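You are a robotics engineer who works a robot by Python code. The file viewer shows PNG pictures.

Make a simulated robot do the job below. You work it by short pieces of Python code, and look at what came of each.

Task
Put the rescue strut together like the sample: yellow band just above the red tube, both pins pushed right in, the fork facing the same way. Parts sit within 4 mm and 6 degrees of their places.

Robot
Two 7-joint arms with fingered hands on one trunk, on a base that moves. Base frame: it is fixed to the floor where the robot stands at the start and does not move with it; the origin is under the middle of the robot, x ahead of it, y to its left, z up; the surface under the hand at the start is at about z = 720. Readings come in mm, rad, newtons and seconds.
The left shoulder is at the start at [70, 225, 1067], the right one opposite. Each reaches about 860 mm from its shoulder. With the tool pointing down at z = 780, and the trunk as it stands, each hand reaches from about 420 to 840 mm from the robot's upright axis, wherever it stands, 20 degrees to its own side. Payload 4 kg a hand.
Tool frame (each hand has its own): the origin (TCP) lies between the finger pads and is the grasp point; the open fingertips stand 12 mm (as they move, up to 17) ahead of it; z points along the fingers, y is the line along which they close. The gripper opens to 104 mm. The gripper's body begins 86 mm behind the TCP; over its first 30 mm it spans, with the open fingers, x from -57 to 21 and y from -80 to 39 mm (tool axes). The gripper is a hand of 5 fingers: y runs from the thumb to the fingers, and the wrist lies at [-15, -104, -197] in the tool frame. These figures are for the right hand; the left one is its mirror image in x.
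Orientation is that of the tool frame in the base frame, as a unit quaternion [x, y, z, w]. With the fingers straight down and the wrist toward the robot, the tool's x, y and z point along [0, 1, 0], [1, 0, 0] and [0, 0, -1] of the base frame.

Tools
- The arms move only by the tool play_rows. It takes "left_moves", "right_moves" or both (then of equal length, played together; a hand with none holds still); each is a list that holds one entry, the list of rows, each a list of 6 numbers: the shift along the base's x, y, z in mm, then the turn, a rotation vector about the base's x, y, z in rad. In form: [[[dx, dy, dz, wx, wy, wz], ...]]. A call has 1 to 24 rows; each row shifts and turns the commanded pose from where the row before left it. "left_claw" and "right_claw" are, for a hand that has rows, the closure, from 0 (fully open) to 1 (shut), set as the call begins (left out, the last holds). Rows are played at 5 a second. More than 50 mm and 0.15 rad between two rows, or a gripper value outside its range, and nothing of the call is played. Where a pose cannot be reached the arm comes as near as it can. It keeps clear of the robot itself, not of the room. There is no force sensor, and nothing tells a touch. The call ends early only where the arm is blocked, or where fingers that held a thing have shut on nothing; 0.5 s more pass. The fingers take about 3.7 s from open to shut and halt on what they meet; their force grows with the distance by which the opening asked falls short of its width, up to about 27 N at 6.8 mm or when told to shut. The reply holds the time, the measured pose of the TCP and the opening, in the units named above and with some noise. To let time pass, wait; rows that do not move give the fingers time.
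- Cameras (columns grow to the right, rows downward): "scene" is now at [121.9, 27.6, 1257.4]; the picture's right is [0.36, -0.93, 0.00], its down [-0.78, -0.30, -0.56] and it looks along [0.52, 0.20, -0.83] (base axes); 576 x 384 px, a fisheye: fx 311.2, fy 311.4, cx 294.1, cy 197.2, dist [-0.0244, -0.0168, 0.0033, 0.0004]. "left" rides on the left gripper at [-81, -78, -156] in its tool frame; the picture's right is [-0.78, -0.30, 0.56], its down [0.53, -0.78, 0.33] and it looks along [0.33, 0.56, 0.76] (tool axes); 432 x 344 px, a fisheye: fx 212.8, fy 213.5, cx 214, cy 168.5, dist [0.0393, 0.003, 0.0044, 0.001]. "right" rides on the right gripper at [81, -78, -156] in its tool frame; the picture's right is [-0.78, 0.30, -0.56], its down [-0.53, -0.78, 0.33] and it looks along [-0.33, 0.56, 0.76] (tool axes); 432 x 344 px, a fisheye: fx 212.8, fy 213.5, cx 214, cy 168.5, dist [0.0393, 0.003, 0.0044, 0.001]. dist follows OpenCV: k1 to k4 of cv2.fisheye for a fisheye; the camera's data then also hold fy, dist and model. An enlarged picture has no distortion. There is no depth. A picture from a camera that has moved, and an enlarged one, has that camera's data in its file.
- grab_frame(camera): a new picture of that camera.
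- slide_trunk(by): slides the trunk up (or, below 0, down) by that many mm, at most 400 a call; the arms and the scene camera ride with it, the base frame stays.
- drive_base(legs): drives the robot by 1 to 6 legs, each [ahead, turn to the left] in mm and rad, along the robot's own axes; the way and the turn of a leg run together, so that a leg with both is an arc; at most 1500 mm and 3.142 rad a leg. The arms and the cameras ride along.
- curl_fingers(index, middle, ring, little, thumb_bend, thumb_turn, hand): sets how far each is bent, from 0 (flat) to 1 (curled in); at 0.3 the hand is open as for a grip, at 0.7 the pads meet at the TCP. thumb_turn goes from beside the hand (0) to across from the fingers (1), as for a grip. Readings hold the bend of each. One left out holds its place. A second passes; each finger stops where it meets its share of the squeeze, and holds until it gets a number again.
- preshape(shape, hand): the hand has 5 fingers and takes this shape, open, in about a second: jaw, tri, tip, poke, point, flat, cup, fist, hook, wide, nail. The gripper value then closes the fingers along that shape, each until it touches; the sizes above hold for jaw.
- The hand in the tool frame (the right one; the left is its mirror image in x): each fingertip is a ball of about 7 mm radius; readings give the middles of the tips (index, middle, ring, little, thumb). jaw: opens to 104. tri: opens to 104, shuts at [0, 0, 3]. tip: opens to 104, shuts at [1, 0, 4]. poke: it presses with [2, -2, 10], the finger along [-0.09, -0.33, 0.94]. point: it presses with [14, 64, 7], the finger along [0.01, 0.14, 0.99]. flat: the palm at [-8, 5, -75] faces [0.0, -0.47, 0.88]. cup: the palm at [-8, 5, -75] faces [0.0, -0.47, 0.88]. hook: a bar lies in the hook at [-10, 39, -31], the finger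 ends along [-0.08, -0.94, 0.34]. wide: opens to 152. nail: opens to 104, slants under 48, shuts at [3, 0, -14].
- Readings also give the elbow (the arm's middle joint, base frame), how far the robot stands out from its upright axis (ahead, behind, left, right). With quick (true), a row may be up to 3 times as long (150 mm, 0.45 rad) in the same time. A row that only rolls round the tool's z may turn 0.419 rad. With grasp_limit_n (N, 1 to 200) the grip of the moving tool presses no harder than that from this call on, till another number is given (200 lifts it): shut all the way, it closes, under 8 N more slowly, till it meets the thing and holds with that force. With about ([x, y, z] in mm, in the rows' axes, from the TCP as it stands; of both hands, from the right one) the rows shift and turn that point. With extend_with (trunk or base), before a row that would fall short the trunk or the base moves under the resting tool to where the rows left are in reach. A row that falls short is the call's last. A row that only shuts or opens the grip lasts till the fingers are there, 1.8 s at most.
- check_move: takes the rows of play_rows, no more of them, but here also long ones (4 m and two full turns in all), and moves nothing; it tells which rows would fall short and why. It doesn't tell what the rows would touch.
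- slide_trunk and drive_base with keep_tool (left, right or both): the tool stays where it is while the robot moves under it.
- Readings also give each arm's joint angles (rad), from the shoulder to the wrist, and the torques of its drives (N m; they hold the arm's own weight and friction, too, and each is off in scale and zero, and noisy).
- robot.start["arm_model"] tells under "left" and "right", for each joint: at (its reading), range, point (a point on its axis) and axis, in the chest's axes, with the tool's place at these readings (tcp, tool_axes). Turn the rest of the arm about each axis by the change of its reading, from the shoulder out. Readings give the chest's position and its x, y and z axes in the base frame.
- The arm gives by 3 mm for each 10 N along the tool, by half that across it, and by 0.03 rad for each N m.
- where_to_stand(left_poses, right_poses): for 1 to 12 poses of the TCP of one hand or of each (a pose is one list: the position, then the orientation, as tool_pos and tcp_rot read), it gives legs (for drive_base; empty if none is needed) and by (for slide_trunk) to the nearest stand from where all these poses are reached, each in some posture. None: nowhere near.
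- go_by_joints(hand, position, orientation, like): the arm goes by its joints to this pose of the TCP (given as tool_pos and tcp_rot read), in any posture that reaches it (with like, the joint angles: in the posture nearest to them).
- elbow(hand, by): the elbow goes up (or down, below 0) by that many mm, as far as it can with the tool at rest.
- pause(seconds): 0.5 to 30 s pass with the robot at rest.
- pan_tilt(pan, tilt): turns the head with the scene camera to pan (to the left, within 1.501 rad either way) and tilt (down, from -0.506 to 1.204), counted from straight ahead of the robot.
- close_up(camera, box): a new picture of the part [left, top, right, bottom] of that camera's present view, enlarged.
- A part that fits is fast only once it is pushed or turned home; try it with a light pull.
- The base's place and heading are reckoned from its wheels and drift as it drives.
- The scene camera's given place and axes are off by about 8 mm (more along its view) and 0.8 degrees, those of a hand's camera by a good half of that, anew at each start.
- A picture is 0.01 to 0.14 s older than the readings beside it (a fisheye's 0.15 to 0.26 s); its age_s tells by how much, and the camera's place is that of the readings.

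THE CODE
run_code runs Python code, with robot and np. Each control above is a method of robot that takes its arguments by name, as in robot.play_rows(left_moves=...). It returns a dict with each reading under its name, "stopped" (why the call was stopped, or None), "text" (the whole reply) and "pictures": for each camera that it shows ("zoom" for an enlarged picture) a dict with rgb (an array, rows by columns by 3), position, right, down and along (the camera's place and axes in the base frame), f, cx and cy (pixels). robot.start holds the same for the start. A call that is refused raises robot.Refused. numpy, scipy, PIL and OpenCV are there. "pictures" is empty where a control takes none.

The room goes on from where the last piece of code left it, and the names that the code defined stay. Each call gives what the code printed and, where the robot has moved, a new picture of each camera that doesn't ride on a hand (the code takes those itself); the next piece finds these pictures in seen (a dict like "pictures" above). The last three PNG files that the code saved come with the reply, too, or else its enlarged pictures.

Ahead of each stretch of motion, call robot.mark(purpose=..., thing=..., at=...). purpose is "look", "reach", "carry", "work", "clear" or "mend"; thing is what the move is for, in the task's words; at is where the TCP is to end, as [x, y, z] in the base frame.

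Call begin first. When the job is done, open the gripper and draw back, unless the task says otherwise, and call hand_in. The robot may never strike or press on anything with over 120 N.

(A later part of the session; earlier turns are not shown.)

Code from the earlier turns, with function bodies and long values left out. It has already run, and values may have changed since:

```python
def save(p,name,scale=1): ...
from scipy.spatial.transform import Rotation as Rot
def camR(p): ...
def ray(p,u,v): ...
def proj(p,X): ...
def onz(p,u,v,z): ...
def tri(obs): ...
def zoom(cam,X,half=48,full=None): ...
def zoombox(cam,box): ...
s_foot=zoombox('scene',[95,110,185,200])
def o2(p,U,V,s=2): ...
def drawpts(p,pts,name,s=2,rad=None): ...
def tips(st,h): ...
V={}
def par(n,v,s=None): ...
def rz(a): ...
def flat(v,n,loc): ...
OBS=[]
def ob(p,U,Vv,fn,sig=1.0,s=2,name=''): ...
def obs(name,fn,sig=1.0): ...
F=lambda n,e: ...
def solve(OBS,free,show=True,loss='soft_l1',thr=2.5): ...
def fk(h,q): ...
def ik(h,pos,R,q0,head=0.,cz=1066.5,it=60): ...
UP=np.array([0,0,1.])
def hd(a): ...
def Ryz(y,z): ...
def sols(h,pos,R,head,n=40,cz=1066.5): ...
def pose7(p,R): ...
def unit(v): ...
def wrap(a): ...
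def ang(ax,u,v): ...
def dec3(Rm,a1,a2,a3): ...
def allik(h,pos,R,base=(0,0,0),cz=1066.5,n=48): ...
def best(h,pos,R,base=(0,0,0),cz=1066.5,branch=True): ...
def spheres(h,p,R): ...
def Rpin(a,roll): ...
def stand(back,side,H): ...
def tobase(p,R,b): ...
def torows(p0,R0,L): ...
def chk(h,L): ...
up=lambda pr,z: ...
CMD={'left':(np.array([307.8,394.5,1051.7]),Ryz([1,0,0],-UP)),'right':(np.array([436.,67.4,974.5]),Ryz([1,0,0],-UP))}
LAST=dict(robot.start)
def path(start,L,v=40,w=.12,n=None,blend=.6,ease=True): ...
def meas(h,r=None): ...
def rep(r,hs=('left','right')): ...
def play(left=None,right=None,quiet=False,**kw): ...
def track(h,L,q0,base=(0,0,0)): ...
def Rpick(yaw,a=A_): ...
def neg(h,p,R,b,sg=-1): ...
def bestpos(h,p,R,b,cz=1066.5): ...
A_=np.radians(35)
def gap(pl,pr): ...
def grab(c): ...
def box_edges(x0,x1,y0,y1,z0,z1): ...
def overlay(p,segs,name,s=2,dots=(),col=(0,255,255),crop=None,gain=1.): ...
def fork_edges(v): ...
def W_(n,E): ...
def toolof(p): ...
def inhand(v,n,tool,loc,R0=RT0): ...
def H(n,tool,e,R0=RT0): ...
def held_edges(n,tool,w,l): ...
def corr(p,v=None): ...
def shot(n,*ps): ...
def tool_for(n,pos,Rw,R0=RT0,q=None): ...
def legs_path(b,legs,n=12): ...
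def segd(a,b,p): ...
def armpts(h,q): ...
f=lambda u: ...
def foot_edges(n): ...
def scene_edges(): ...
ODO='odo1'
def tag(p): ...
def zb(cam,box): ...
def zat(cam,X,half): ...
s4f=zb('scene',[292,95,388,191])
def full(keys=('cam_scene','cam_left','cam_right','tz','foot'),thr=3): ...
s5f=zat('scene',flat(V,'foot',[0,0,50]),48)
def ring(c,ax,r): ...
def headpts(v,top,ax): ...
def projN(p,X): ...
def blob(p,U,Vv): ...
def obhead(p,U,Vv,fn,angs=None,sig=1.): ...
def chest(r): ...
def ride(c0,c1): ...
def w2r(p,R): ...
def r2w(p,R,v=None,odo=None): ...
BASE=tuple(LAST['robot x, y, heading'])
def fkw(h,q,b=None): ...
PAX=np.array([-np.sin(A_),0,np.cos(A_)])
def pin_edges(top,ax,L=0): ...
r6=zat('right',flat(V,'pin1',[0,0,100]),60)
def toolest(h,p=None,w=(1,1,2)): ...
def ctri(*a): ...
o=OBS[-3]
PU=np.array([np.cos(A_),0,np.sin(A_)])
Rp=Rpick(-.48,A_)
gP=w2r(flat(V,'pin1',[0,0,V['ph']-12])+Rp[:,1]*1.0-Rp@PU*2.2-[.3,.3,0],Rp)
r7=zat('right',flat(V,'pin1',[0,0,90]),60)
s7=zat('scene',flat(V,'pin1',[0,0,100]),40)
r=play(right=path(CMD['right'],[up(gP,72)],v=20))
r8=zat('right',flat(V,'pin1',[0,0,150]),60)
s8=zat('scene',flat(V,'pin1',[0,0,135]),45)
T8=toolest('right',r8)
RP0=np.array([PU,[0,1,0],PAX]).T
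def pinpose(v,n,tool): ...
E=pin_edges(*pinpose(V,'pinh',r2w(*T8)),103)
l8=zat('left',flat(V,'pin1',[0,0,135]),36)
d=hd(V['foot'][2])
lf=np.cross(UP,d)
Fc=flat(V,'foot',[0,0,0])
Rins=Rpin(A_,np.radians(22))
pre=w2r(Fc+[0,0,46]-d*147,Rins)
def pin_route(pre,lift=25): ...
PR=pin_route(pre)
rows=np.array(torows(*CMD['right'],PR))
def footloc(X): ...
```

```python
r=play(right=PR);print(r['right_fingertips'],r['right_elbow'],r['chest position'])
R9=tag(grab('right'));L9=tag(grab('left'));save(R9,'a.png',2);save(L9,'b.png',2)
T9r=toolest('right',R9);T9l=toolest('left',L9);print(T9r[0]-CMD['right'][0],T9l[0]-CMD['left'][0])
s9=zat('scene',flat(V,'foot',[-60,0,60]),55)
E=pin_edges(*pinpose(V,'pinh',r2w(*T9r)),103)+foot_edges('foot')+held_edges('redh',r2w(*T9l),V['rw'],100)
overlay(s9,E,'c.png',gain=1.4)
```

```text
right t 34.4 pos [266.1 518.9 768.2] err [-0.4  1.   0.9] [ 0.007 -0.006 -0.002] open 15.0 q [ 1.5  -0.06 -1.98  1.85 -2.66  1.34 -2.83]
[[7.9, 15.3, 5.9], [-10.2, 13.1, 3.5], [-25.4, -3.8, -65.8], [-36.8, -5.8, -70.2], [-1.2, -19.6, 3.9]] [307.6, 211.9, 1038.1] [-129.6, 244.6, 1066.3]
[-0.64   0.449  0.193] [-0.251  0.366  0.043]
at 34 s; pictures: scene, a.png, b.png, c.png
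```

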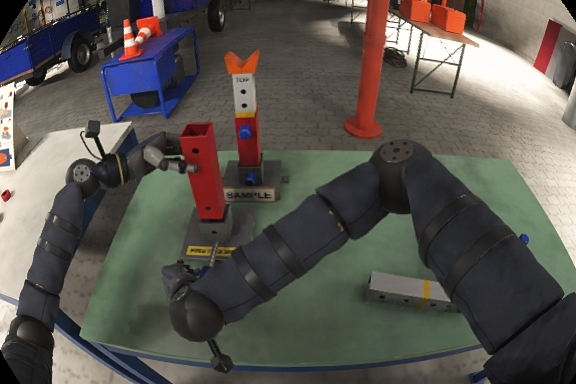

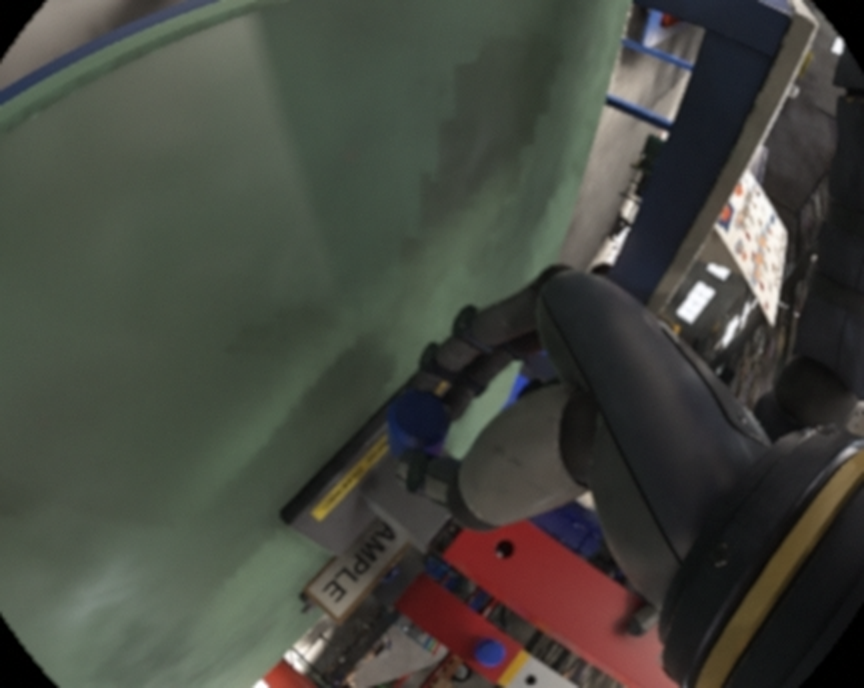

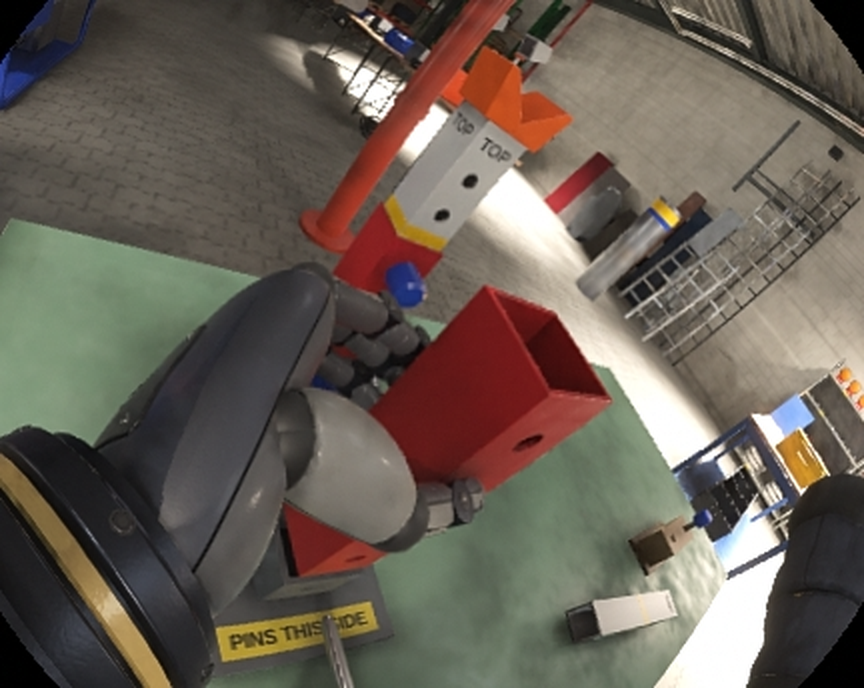

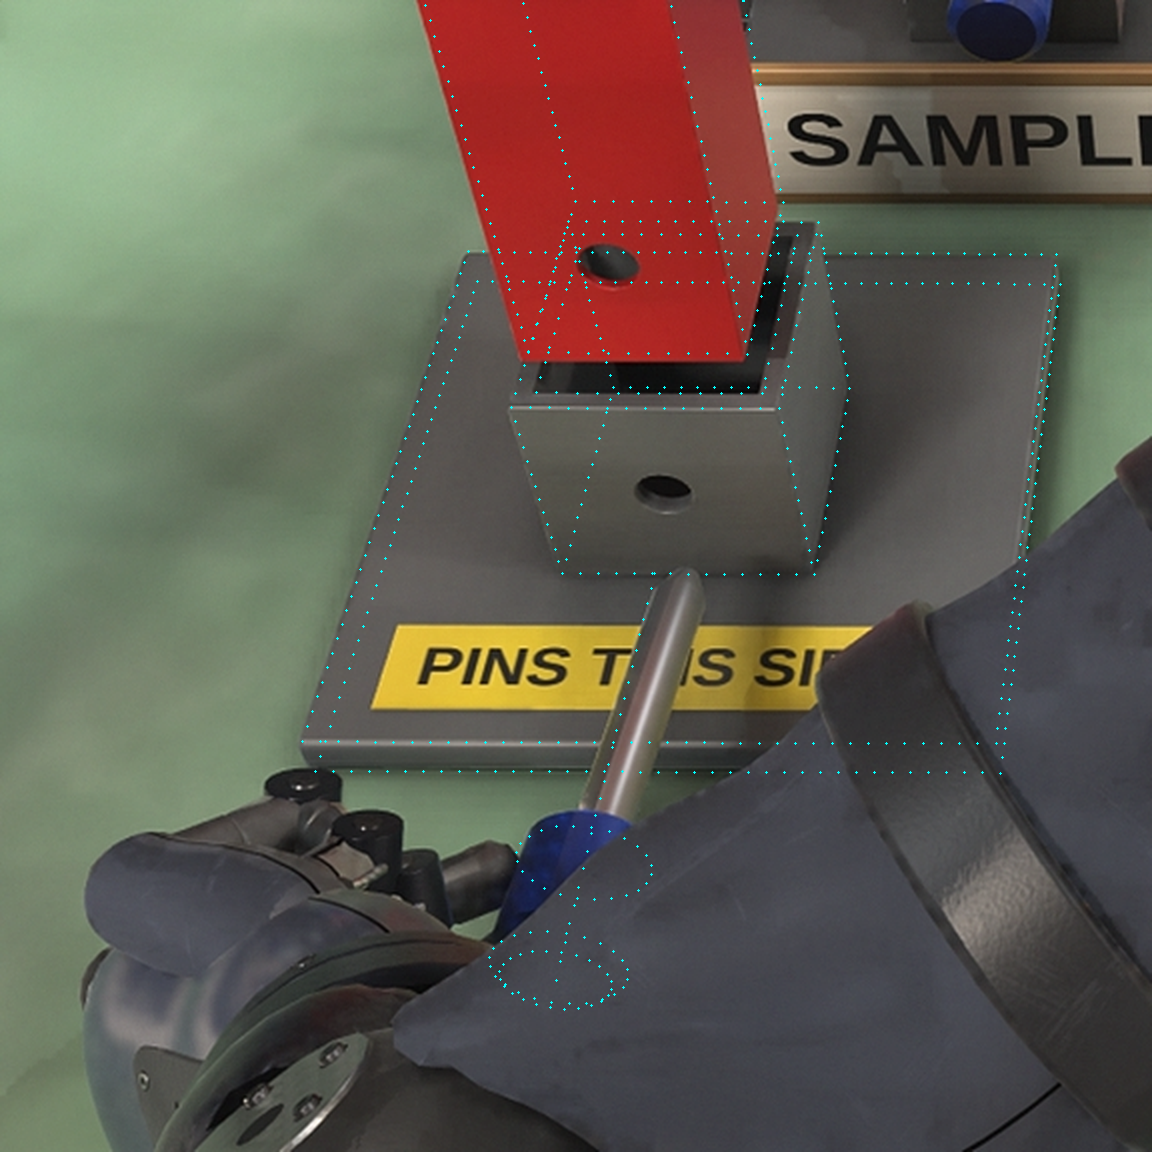

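```python
r9=zat('right',flat(V,'foot',[-30,-25,65]),65);l9=zb('left',[105,240,209,344]);l9b=zb('left',[135,125,315,305])
overlay(r9,E,'a.png',gain=2);overlay(l9,E,'b.png',gain=1.8);overlay(l9b,E,'c.png',gain=1.3)
```

```text
at 34 s; pictures: a.png, b.png, c.png
```

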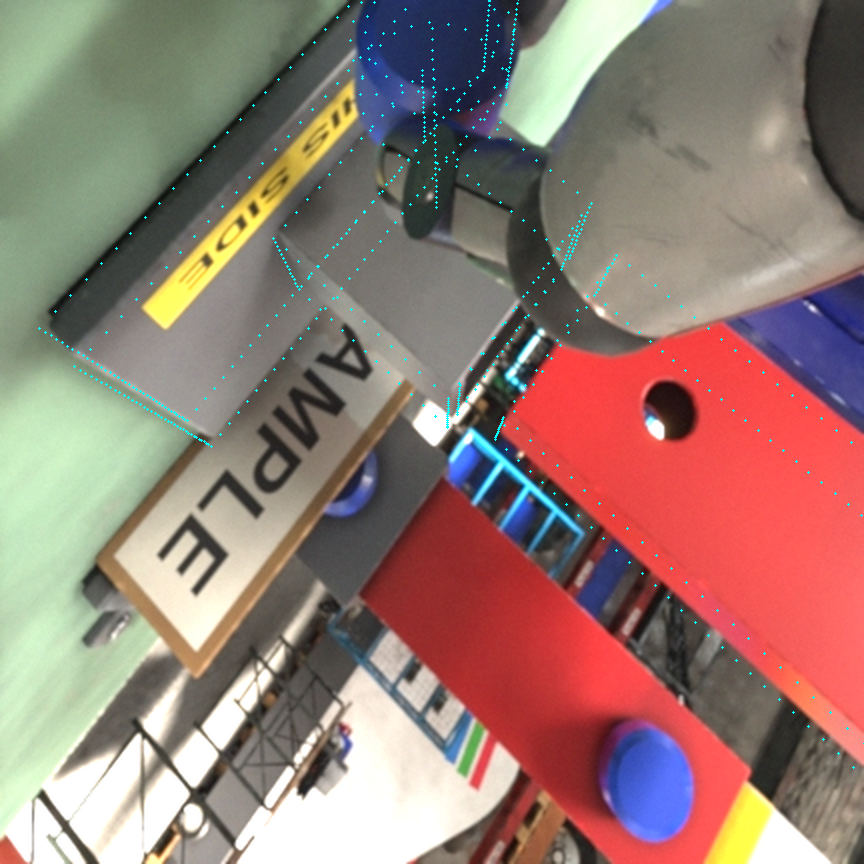

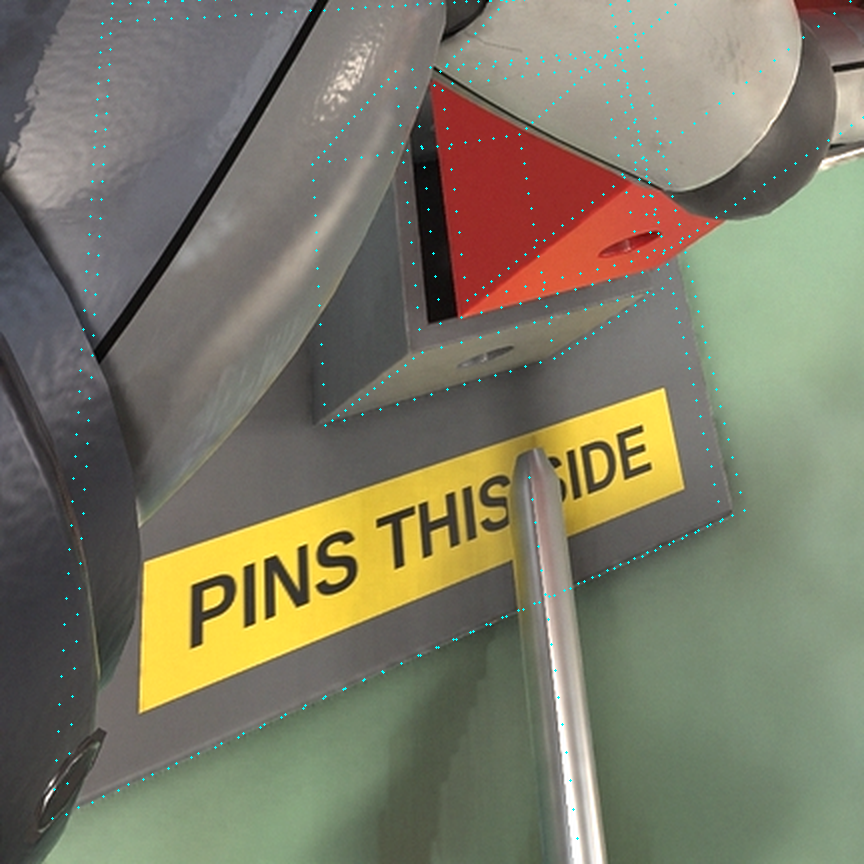

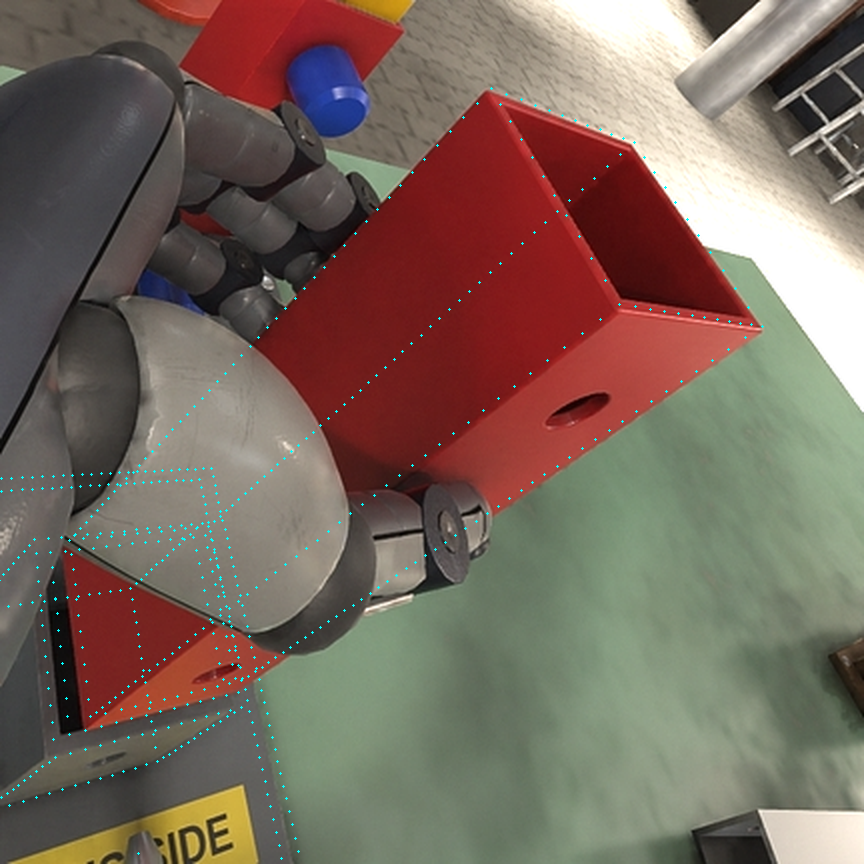

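```python
def rel(v,n,loc,base='foot'):
    q=v[n];return flat(v,base,q[:3]+Rot.from_rotvec(q[3:]).as_matrix()@np.array(loc,float))
def G(n,e,base='foot'): return lambda v,c=compile(e,'','eval'):rel(v,n,eval(c,{},v),base)
LAB=lambda n:(lambda v:np.array([*v[n],v['tz']+v['pt']+.2]))
par('lab_NL',flat(V,'foot',[-70,65,0])[:2]);par('lab_FL',flat(V,'foot',[-46,65,0])[:2])
for p,a_,b_ in ((s_foot,(254,826),(305,750)),(s4f,(142,763),(198,685)),(s5f,(249,959),(281,859))): ob(p,*a_,LAB('lab_NL'));ob(p,*b_,LAB('lab_FL'))
N0=len(OBS)
par('red9',[0,0,182,0,0,0],[10,10,10,.2,.2,.2])
for uv,e in [((508,408),'-so,so,sh'),((777,410),'-so,-so,sh'),((816,223),'so,-so,sh'),((534,393),'-si,si,sh'),((759,394),'-si,-si,sh'),((792,236),'si,-si,sh'),((664,494),'-so,0,hh')]: ob(s9,*uv,F('foot',e),name=e)
for uv,e in [((427,323),'-si,si,sh'),((409,352),'-so,so,sh'),((486,358),'-so,0,hh')]: ob(l9,*uv,F('foot',e),1.3,name=e)
for uv,n in [((665,388),'lab_FR'),((685,489),'lab_NR'),((139,713),'lab_NL')]: ob(l9,*uv,LAB(n),name=n)
for uv,n in [((165,330),'lab_FR'),((141,307),'lab_NR')]: ob(r9,*uv,LAB(n),1.5,name=n)
ob(r9,451,396,F('foot','-so,-so,sh'),2);ob(r9,751,774,F('sam','-rw,rw,pt+2*rl'),2);ob(r9,360,595,F('sam','-rw,-rw,sh'),2)
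for uv,e in [((522,361),'-rw,rw,-rl'),((746,361),'-rw,-rw,-rl'),((778,210),'rw,-rw,-rl'),((609,266),'-rw,0,30-rl')]: ob(s9,*uv,G('red9',e),name=e)
for uv,e in [((459,319),'-rw,rw,-rl'),((629,245),'-rw,0,30-rl'),((657,268),'-rw,-rw,-rl')]: ob(l9,*uv,G('red9',e),1.3,name=e)
for uv,e in [((487,90),'rw,rw,rl'),((618,306),'-rw,rw,rl'),((763,330),'-rw,-rw,rl'),((631,145),'rw,-rw,rl'),((577,411),'-rw,0,rl-30')]: ob(l9b,*uv,G('red9',e),1.3,name=e)
for uv,e in [((508,412),'-rw,-rw,-rl'),((669,410),'-rw,0,30-rl')]: ob(r9,*uv,G('red9',e),2,name=e)
full(('cam_scene','cam_left','cam_right','tz','foot','red9','rw','si',l9['shot'],r9['shot']))
s=solve(OBS[N0:],['red9',l9['shot'],r9['shot']])
```

```text
rms 0.7390333385480804
cam_scene [-6.1587, 8.0297, -5.9122, -0.001, 0.0101, -0.0023]
cam_left [-4.8123, -2.6699, 4.4254, 0.0048, 0.0035, -0.003]
cam_right [0.9503, -2.7898, 0.879, -0.0023, -0.0048, -0.0007]
tz 720.8865
foot [414.7741, 549.0774, 0.2161]
red9 [-2.8786, 0.2699, 184.9485, 0.002, 0.0118, 0.002]
rw 24.7042
si 25.7432
sh8 [0.9897, 0.0852, 0.3392, -0.0002, 0.0009, -0.0015]
sh7 [0.0699, 0.594, -0.0758, 0.0, -0.0024, -0.0001]
odo1 [4.355, -0.5076, -0.0011]
 big 29 sock_BNR left [1.7 3.1]
 big 32 pl_NR scene [-4.1 -1. ]
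 big 124 tip4 right [ 0.8 -3.5]
 big 128 tip4 left [-1.5 -3.3]
 big 192 -so,-so,pt scene [-3.1  1.4]
 big 293 si,-si,sh scene [ 3.5 -0.4]
rms 0.912772332744909
red9 [ -2.879   0.27  184.948   0.002   0.012   0.002] +- [0.277 0.267 0.235 0.003 0.002 0.004]
sh8 [ 0.99   0.085  0.339 -0.     0.001 -0.002] +- [0.499 0.371 0.365 0.001 0.001 0.002]
sh7 [ 0.07   0.594 -0.076  0.    -0.002 -0.   ] +- [0.476 0.474 0.556 0.001 0.002 0.002]
 big 5 si,-si,sh scene [ 3.5 -0.4]
at 34 s; pictures: none, as the robot has not moved
```

```python
def shift(h,q,qt,start=None,base='foot'):
    # move the tool so that a thing at pose q (in the foot's frame) comes to qt
    Rf=rz(V[base][2]-V[ODO][2]);o=w2r(flat(V,base,[0,0,0]),np.eye(3))[0];q=np.array(q,float);qt=np.array(qt,float)
    D=Rf@Rot.from_rotvec(qt[3:]).as_matrix()@Rot.from_rotvec(q[3:]).as_matrix().T@Rf.T
    p,R=start or CMD[h];return o+Rf@qt[:3]+D@(p-o-Rf@q[:3]),D@R
def rel_edges(n,w,l,base='foot'): return [(rel(V,n,a,base),rel(V,n,b,base)) for a,b in box_edges(-w,w,-w,w,-l,l)]
tg=shift('left',V['red9'],[0,0,174.5,0,0,0])
robot.mark(purpose='carry',thing='red tube',at=up(tg,-62)[0].tolist())
r=play(left=path(CMD['left'],[tg],n=3))
par('red10',[0,0,174.5,0,0,0],[10,10,10,.01,.01,.01])
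E=foot_edges('foot')[12:]+rel_edges('red10',V['rw'],100)
s10=zat('scene',flat(V,'foot',[-10,0,70]),40);r10=zat('right',flat(V,'foot',[-30,-25,65]),65);l10=zb('left',[105,240,209,344])
overlay(s10,[],'a.png',gain=1.4);overlay(l10,[],'b.png',gain=1.8);overlay(r10,E,'c.png',gain=1.5)
```

```text
left t 35.9 pos [410.4 559.2 934.4] err [-0.8 -1.  -0.2] [-0.001  0.008 -0.005] open 36.0 q [ 0.73  0.61 -0.49  1.53  1.75 -0.86  0.5 ]
at 36 s; pictures: scene, a.png, b.png, c.png
```

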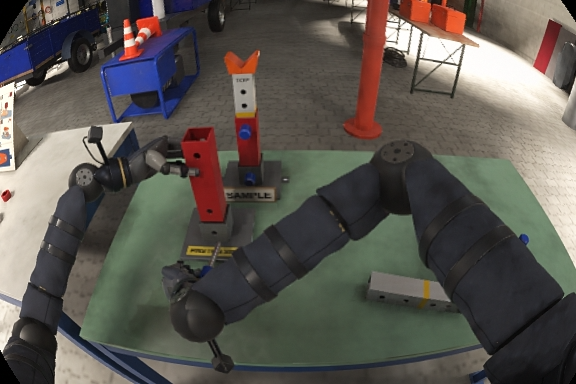

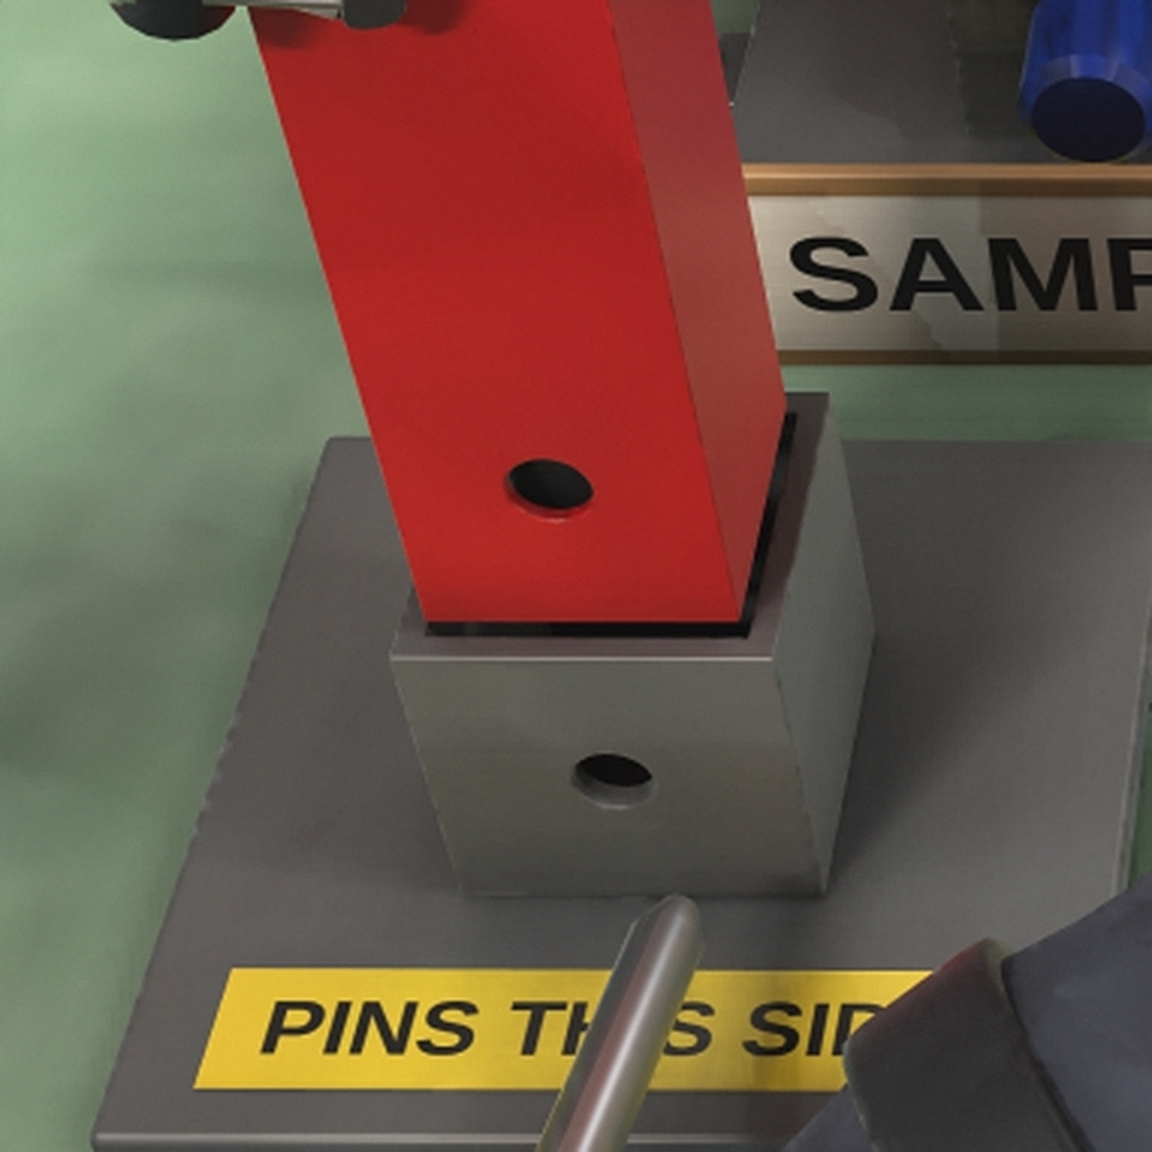

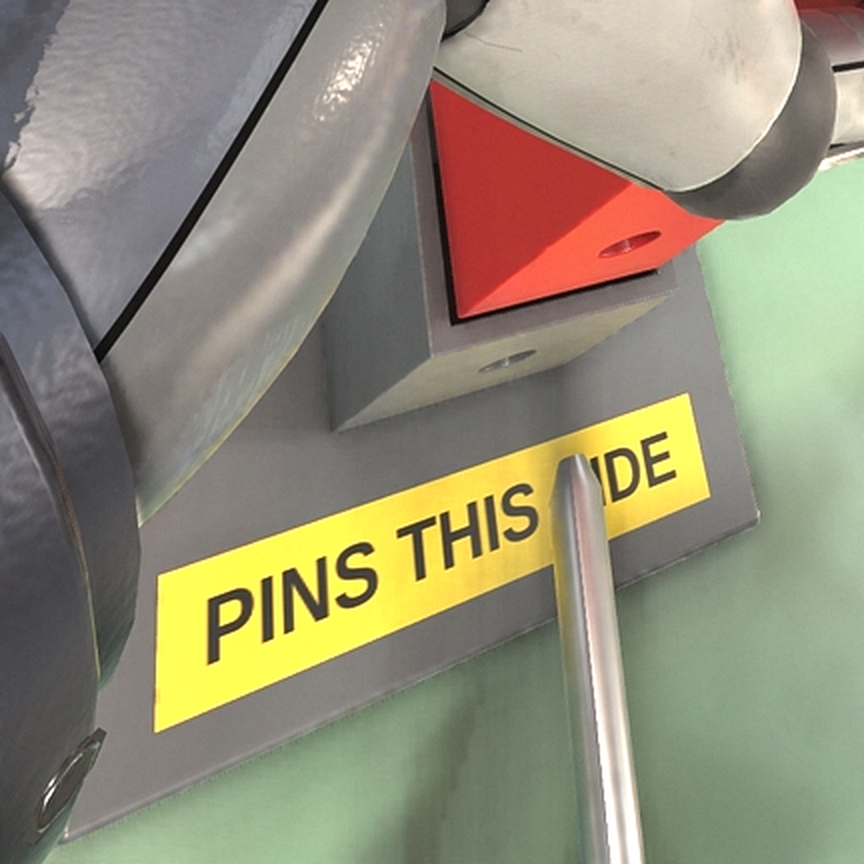

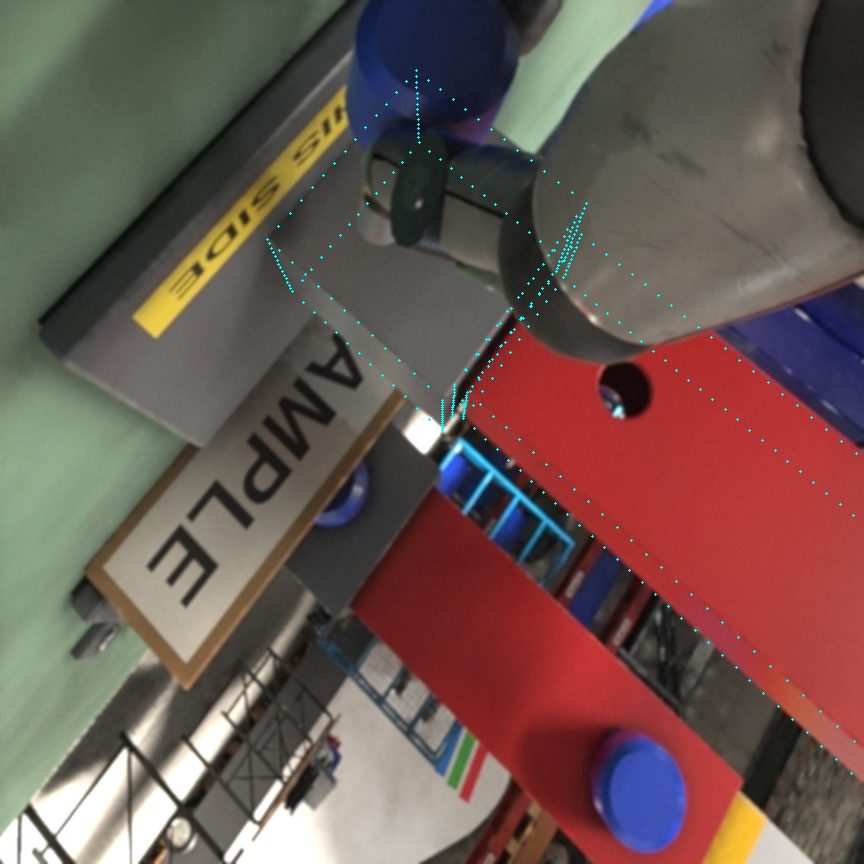

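```python
c=CMD['left']
r=play(left=[up(c,-z) for z in (2,5,9,15,24,34,44,53,59,62,63.2)]);print(r['left_fingertips'],r['left_joint torques'])
par('red11',[0,0,112,0,0,0],[2,2,3,.03,.03,.03])
E=foot_edges('foot')[12:]+rel_edges('red11',V['rw'],100)
s11=zat('scene',flat(V,'foot',[-55,0,45]),40);l11=zb('left',[115,240,219,344]);s11b=zat('scene',flat(V,'foot',[-10,0,140]),60)
overlay(s11,[],'a.png',gain=1.4);overlay(l11,[],'b.png',gain=1.5);overlay(s11b,E,'c.png',gain=1.3)
```

```text
left t 38.3 pos [411.7 559.6 872.8] err [ 0.5 -0.6  1.4] [-0.     0.002 -0.004] open 36.0 q [ 0.63  0.56 -0.46  1.44  1.79 -0.85  0.32]
[[-5.1, 26.4, 4.2], [11.2, 26.1, 4.1], [27.8, 26.1, -0.1], [41.7, 20.0, -12.5], [-0.3, -32.2, 3.9]] [21.23, 4.32, 4.04, 6.34, 1.44, 1.06, 0.02]
at 38 s; pictures: scene, a.png, b.png, c.png
```

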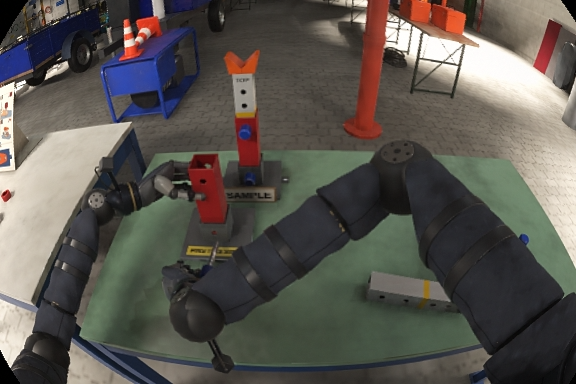

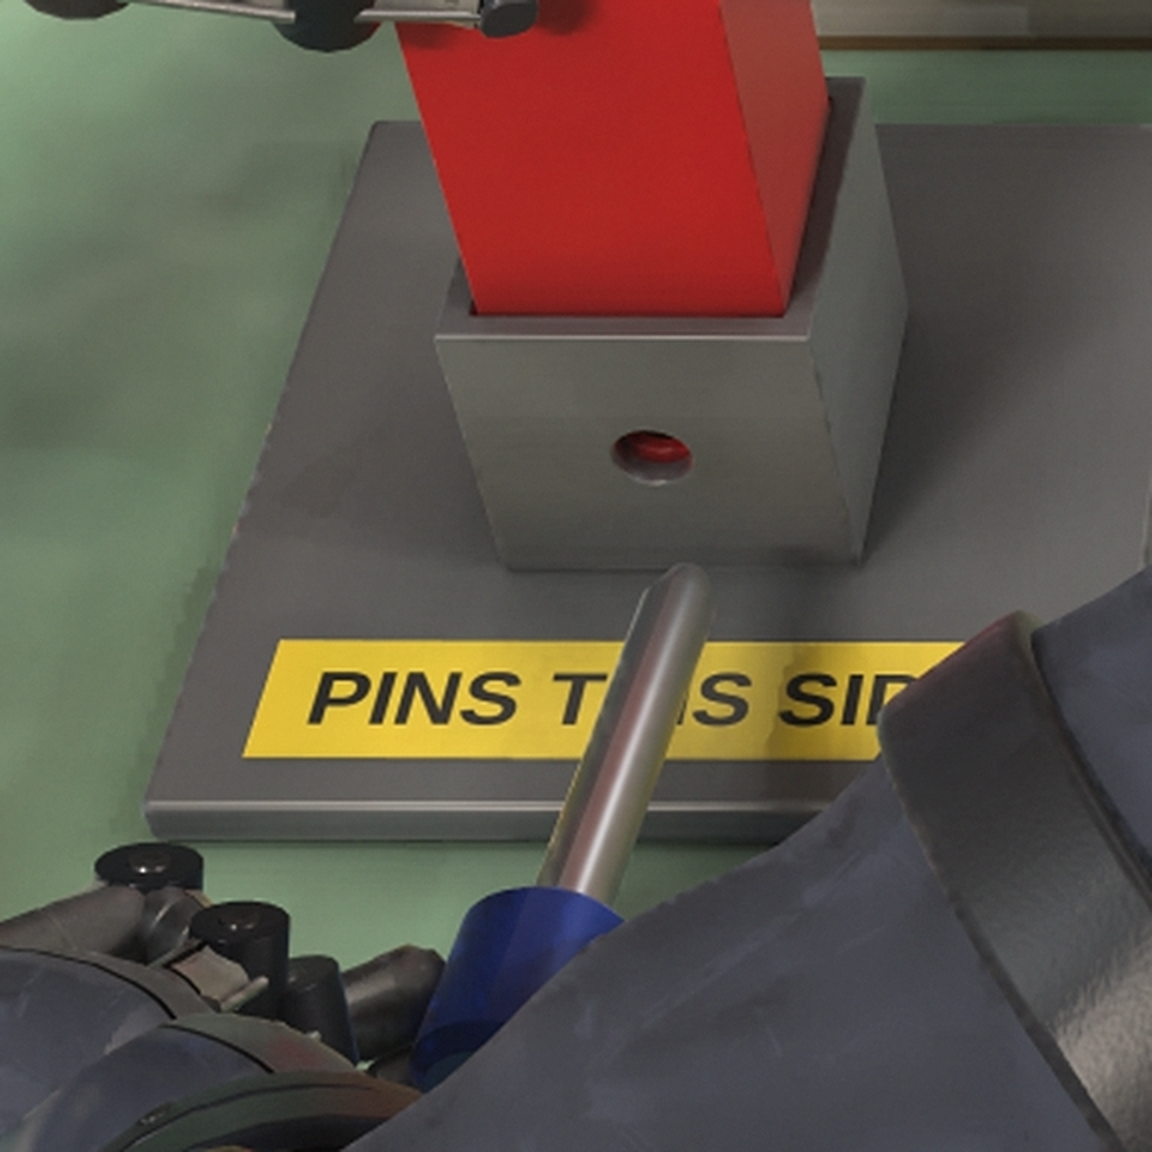

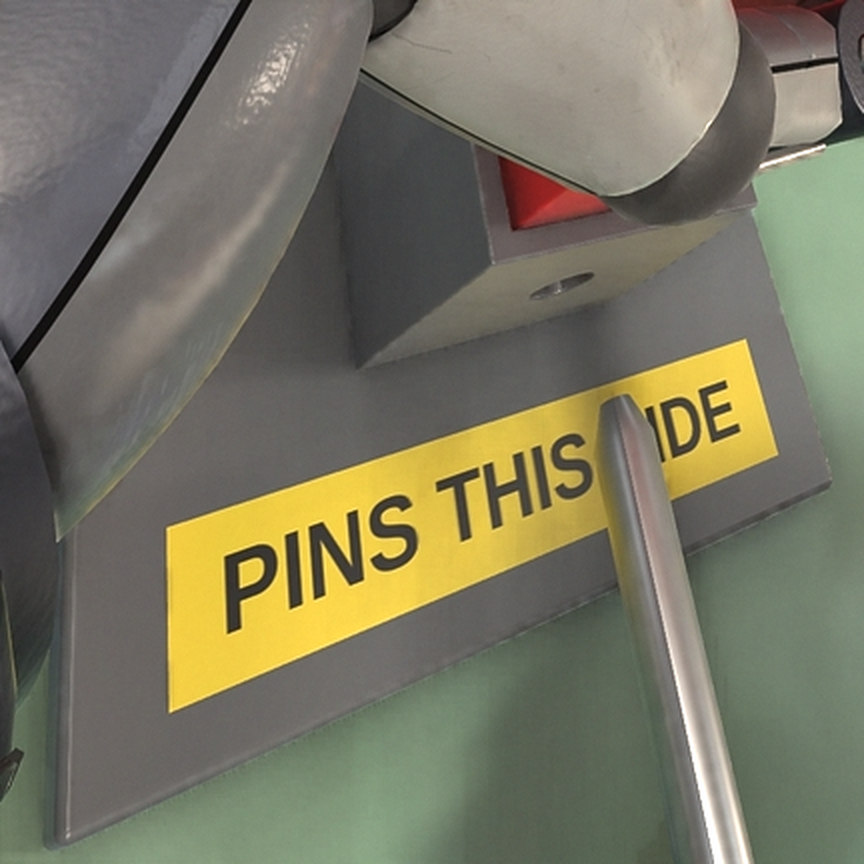

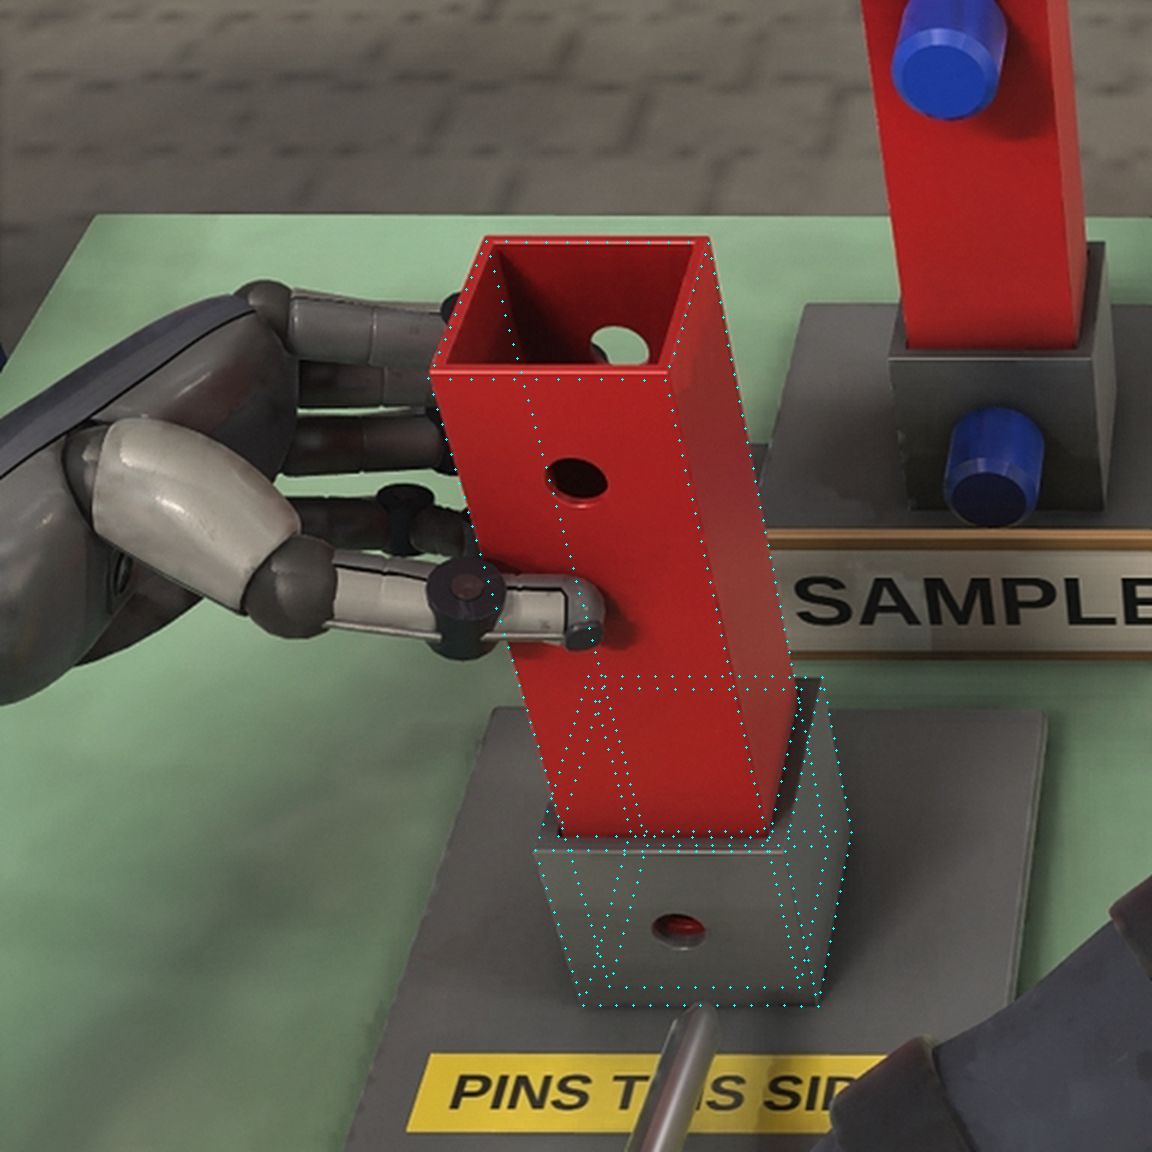

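```python
par('hr',6.4,1)
def circ(c,ax,r): return [(q,q) for q in ring(c,ax,r)]
Eh=sum([circ(flat(V,'foot',[x,0,V['hh']]),d,V['hr']) for x in (-V['so'],-V['si'],-V['rw'],-V['ri'])],[])
sh_=zat('scene',flat(V,'foot',[-30,0,42]),16);overlay(sh_,Eh,'a.png',gain=2.0)
r11=zat('right',flat(V,'foot',[-30,-25,150]),100);overlay(r11,E+circ(flat(V,'foot',[-V['rw'],0,182]),d,V['hr']),'b.png',gain=1.5)
l11b=zb('left',[200,125,320,245]);overlay(l11b,E,'c.png',gain=1.3)
print(V['hh'],V['pt'],V['rl'],V['rh1'],V['rh2'])
```

```text
41.72290624794654 11.514388339765716 99.94662493501129 29.741610453020844 29.834009568542672
at 38 s; pictures: a.png, b.png, c.png
```

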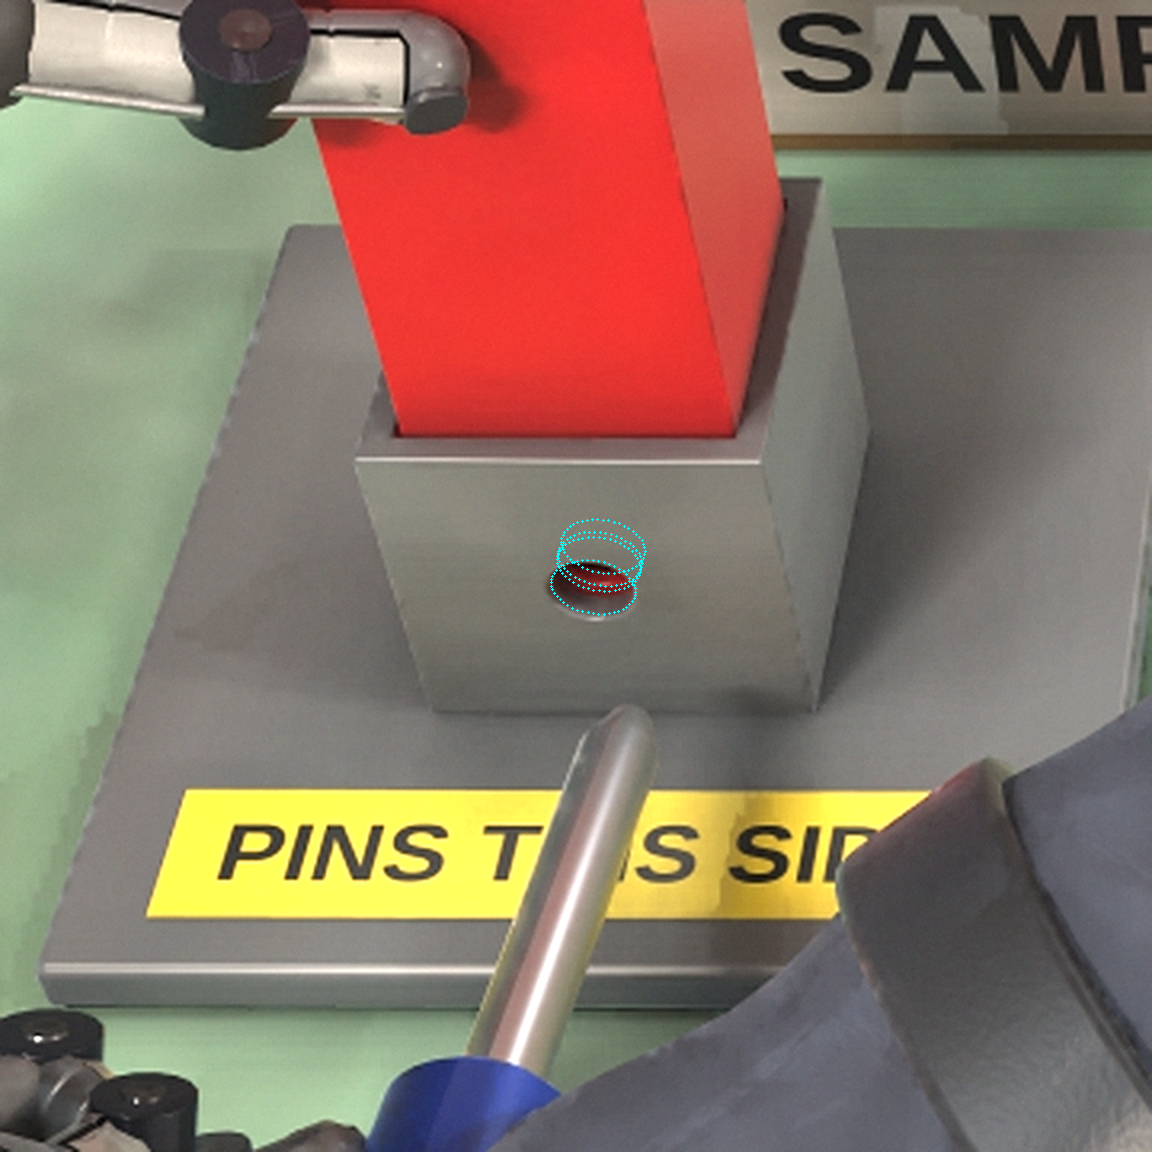

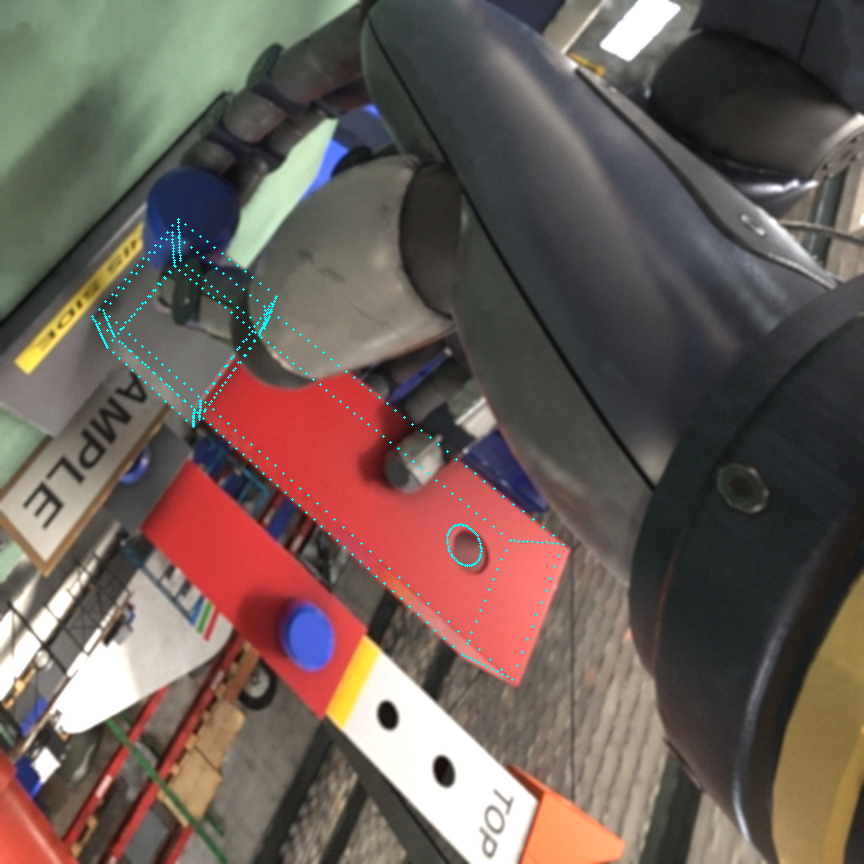

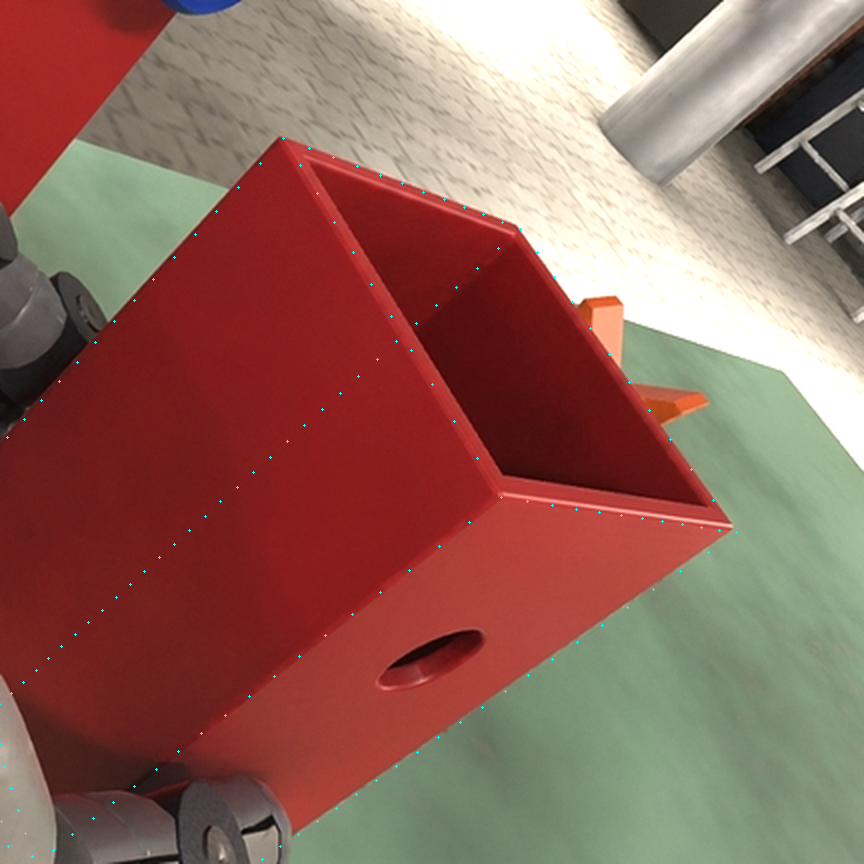

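```python
for uv,e in [((435,337),'-so,so,sh'),((808,339),'-so,-so,sh'),((864,77),'so,-so,sh'),((652,458),'-so,0,hh')]: ob(s11,*uv,F('foot',e),name=e)
for uv,n in [((279,639),'lab_FL'),((243,757),'lab_NL')]: ob(s11,*uv,LAB(n),name=n)
for uv,e in [((512,231),'-si,si,sh'),((492,265),'-so,so,sh'),((562,287),'-so,0,hh')]: ob(l11,*uv,F('foot',e),1.3,name=e)
for uv,n in [((747,339),'lab_FR'),((778,455),'lab_NR'),((169,713),'lab_NL'),((167,526),'lab_FL')]: ob(l11,*uv,LAB(n),name=n)
for uv,e in [((430,371),'-rw,rw,rl'),((668,373),'-rw,-rw,rl'),((709,236),'rw,-rw,rl'),((485,235),'rw,rw,rl'),((576,482),'-rw,0,rl-30')]: ob(s11b,*uv,G('red11',e),name=e)
for uv,e in [((280,136),'rw,rw,rl'),((499,494),'-rw,rw,rl'),((735,528),'-rw,-rw,rl'),((518,226),'rw,-rw,rl'),((430,660),'-rw,0,rl-30')]: ob(l11b,*uv,G('red11',e),2,name=e)
for uv,e in [((572,549),'-rw,rw,rl'),((517,686),'-rw,-rw,rl'),((468,549),'-rw,0,rl-30')]: ob(r11,*uv,G('red11',e),1.5,name=e)
for uv,e in [((388,715),'-gw,0,samg-gh[2]'),((444,771),'-gw,0,samg-gh[3]')]: ob(r11,*uv,F('sam',e),1.5,name=e)
ob(r11,30,373,LAB('lab_FR'),1.5)
full(('foot','red11'))
# pin in the foot's frame: tip x,y,z, yaw, pitch(up)
def pinline(v,n,base='foot'):
    q=v[n];ax=rz(v[base][2])@np.array([np.cos(q[4])*np.cos(q[3]),np.cos(q[4])*np.sin(q[3]),np.sin(q[4])]);return flat(v,base,q[:3]),ax
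def obshaft(p,U,Vv,n,side,sig=.3,base='foot'):
    def res(v,c):
        o,dd=ray(c,(U+.5)/2-.5,(Vv+.5)/2-.5);t,ax=pinline(v,n,base);return (o-t)@unit(np.cross(dd,ax))-side*v['sr']
    return dict(p=p,res=res,sig=sig,name='shaft')
def obtip(p,U,Vv,n,sig=3,base='foot'): return dict(p=p,uv=np.array([(U+.5)/2-.5,(Vv+.5)/2-.5]),fn=lambda v:pinline(v,n,base)[0],sig=sig*.6,name='tip')
def pin_draw(n,base='foot'):
    t,ax=pinline(V,n,base);return circ(t,ax,2.7)[::3]+sum([circ(t-ax*k,ax,V['sr'])[::2] for k in (7,30,55,75)],[])+pin_edges(t-ax*V['plen'],ax)
par('p11',[-52,-7,45,-.07,0],[20,20,20,.3,.3])
O=[obshaft(s11,*uv,'p11',sd) for uv,sd in [((641,600),-1),((537,886),-1),((711,615),1),((611,906),1),((705,640),1),((663,758),1)]]
O+=[obshaft(sh_,*uv,'p11',sd) for uv,sd in [((578,746),-1),((467,1056),-1),((648,790),1),((604,918),1),((549,1075),1)]]
O+=[obshaft(l11,*uv,'p11',sd) for uv,sd in [((596,433),-1),((685,860),-1),((657,445),1),((670,499),1),((751,860),1)]]
O+=[obtip(l11,616,400,'p11'),obtip(s11,686,573,'p11')]
s=solve(O,['p11','sr'])
overlay(s11,pin_draw('p11'),'a.png',gain=1.4);overlay(l11,pin_draw('p11'),'b.png',gain=1.5);overlay(r10,pin_draw('p11'),'c.png',gain=1.5)
```

```text
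rms 0.7372229791434958
foot [414.6661, 549.1309, 0.216]
red11 [-0.0217, -0.2773, 113.7848, 0.0022, 0.0032, 0.0063]
odo1 [4.3476, -0.468, -0.0012]
 big 29 sock_BNR left [1.6 3.1]
 big 32 pl_NR scene [-4.2 -1. ]
 big 124 tip4 right [ 0.8 -3.6]
 big 128 tip4 left [-1.8 -3.4]
 big 192 -so,-so,pt scene [-3.3  1.4]
 big 293 si,-si,sh scene [3.1 0. ]
rms 0.8284519959779214
p11 [-52.209  -9.383  37.758  -0.06   -0.096] +- [0.504 0.155 0.324 0.004 0.009]
sr 5.6259 +- [0.089]
at 38 s; pictures: a.png, b.png, c.png
```

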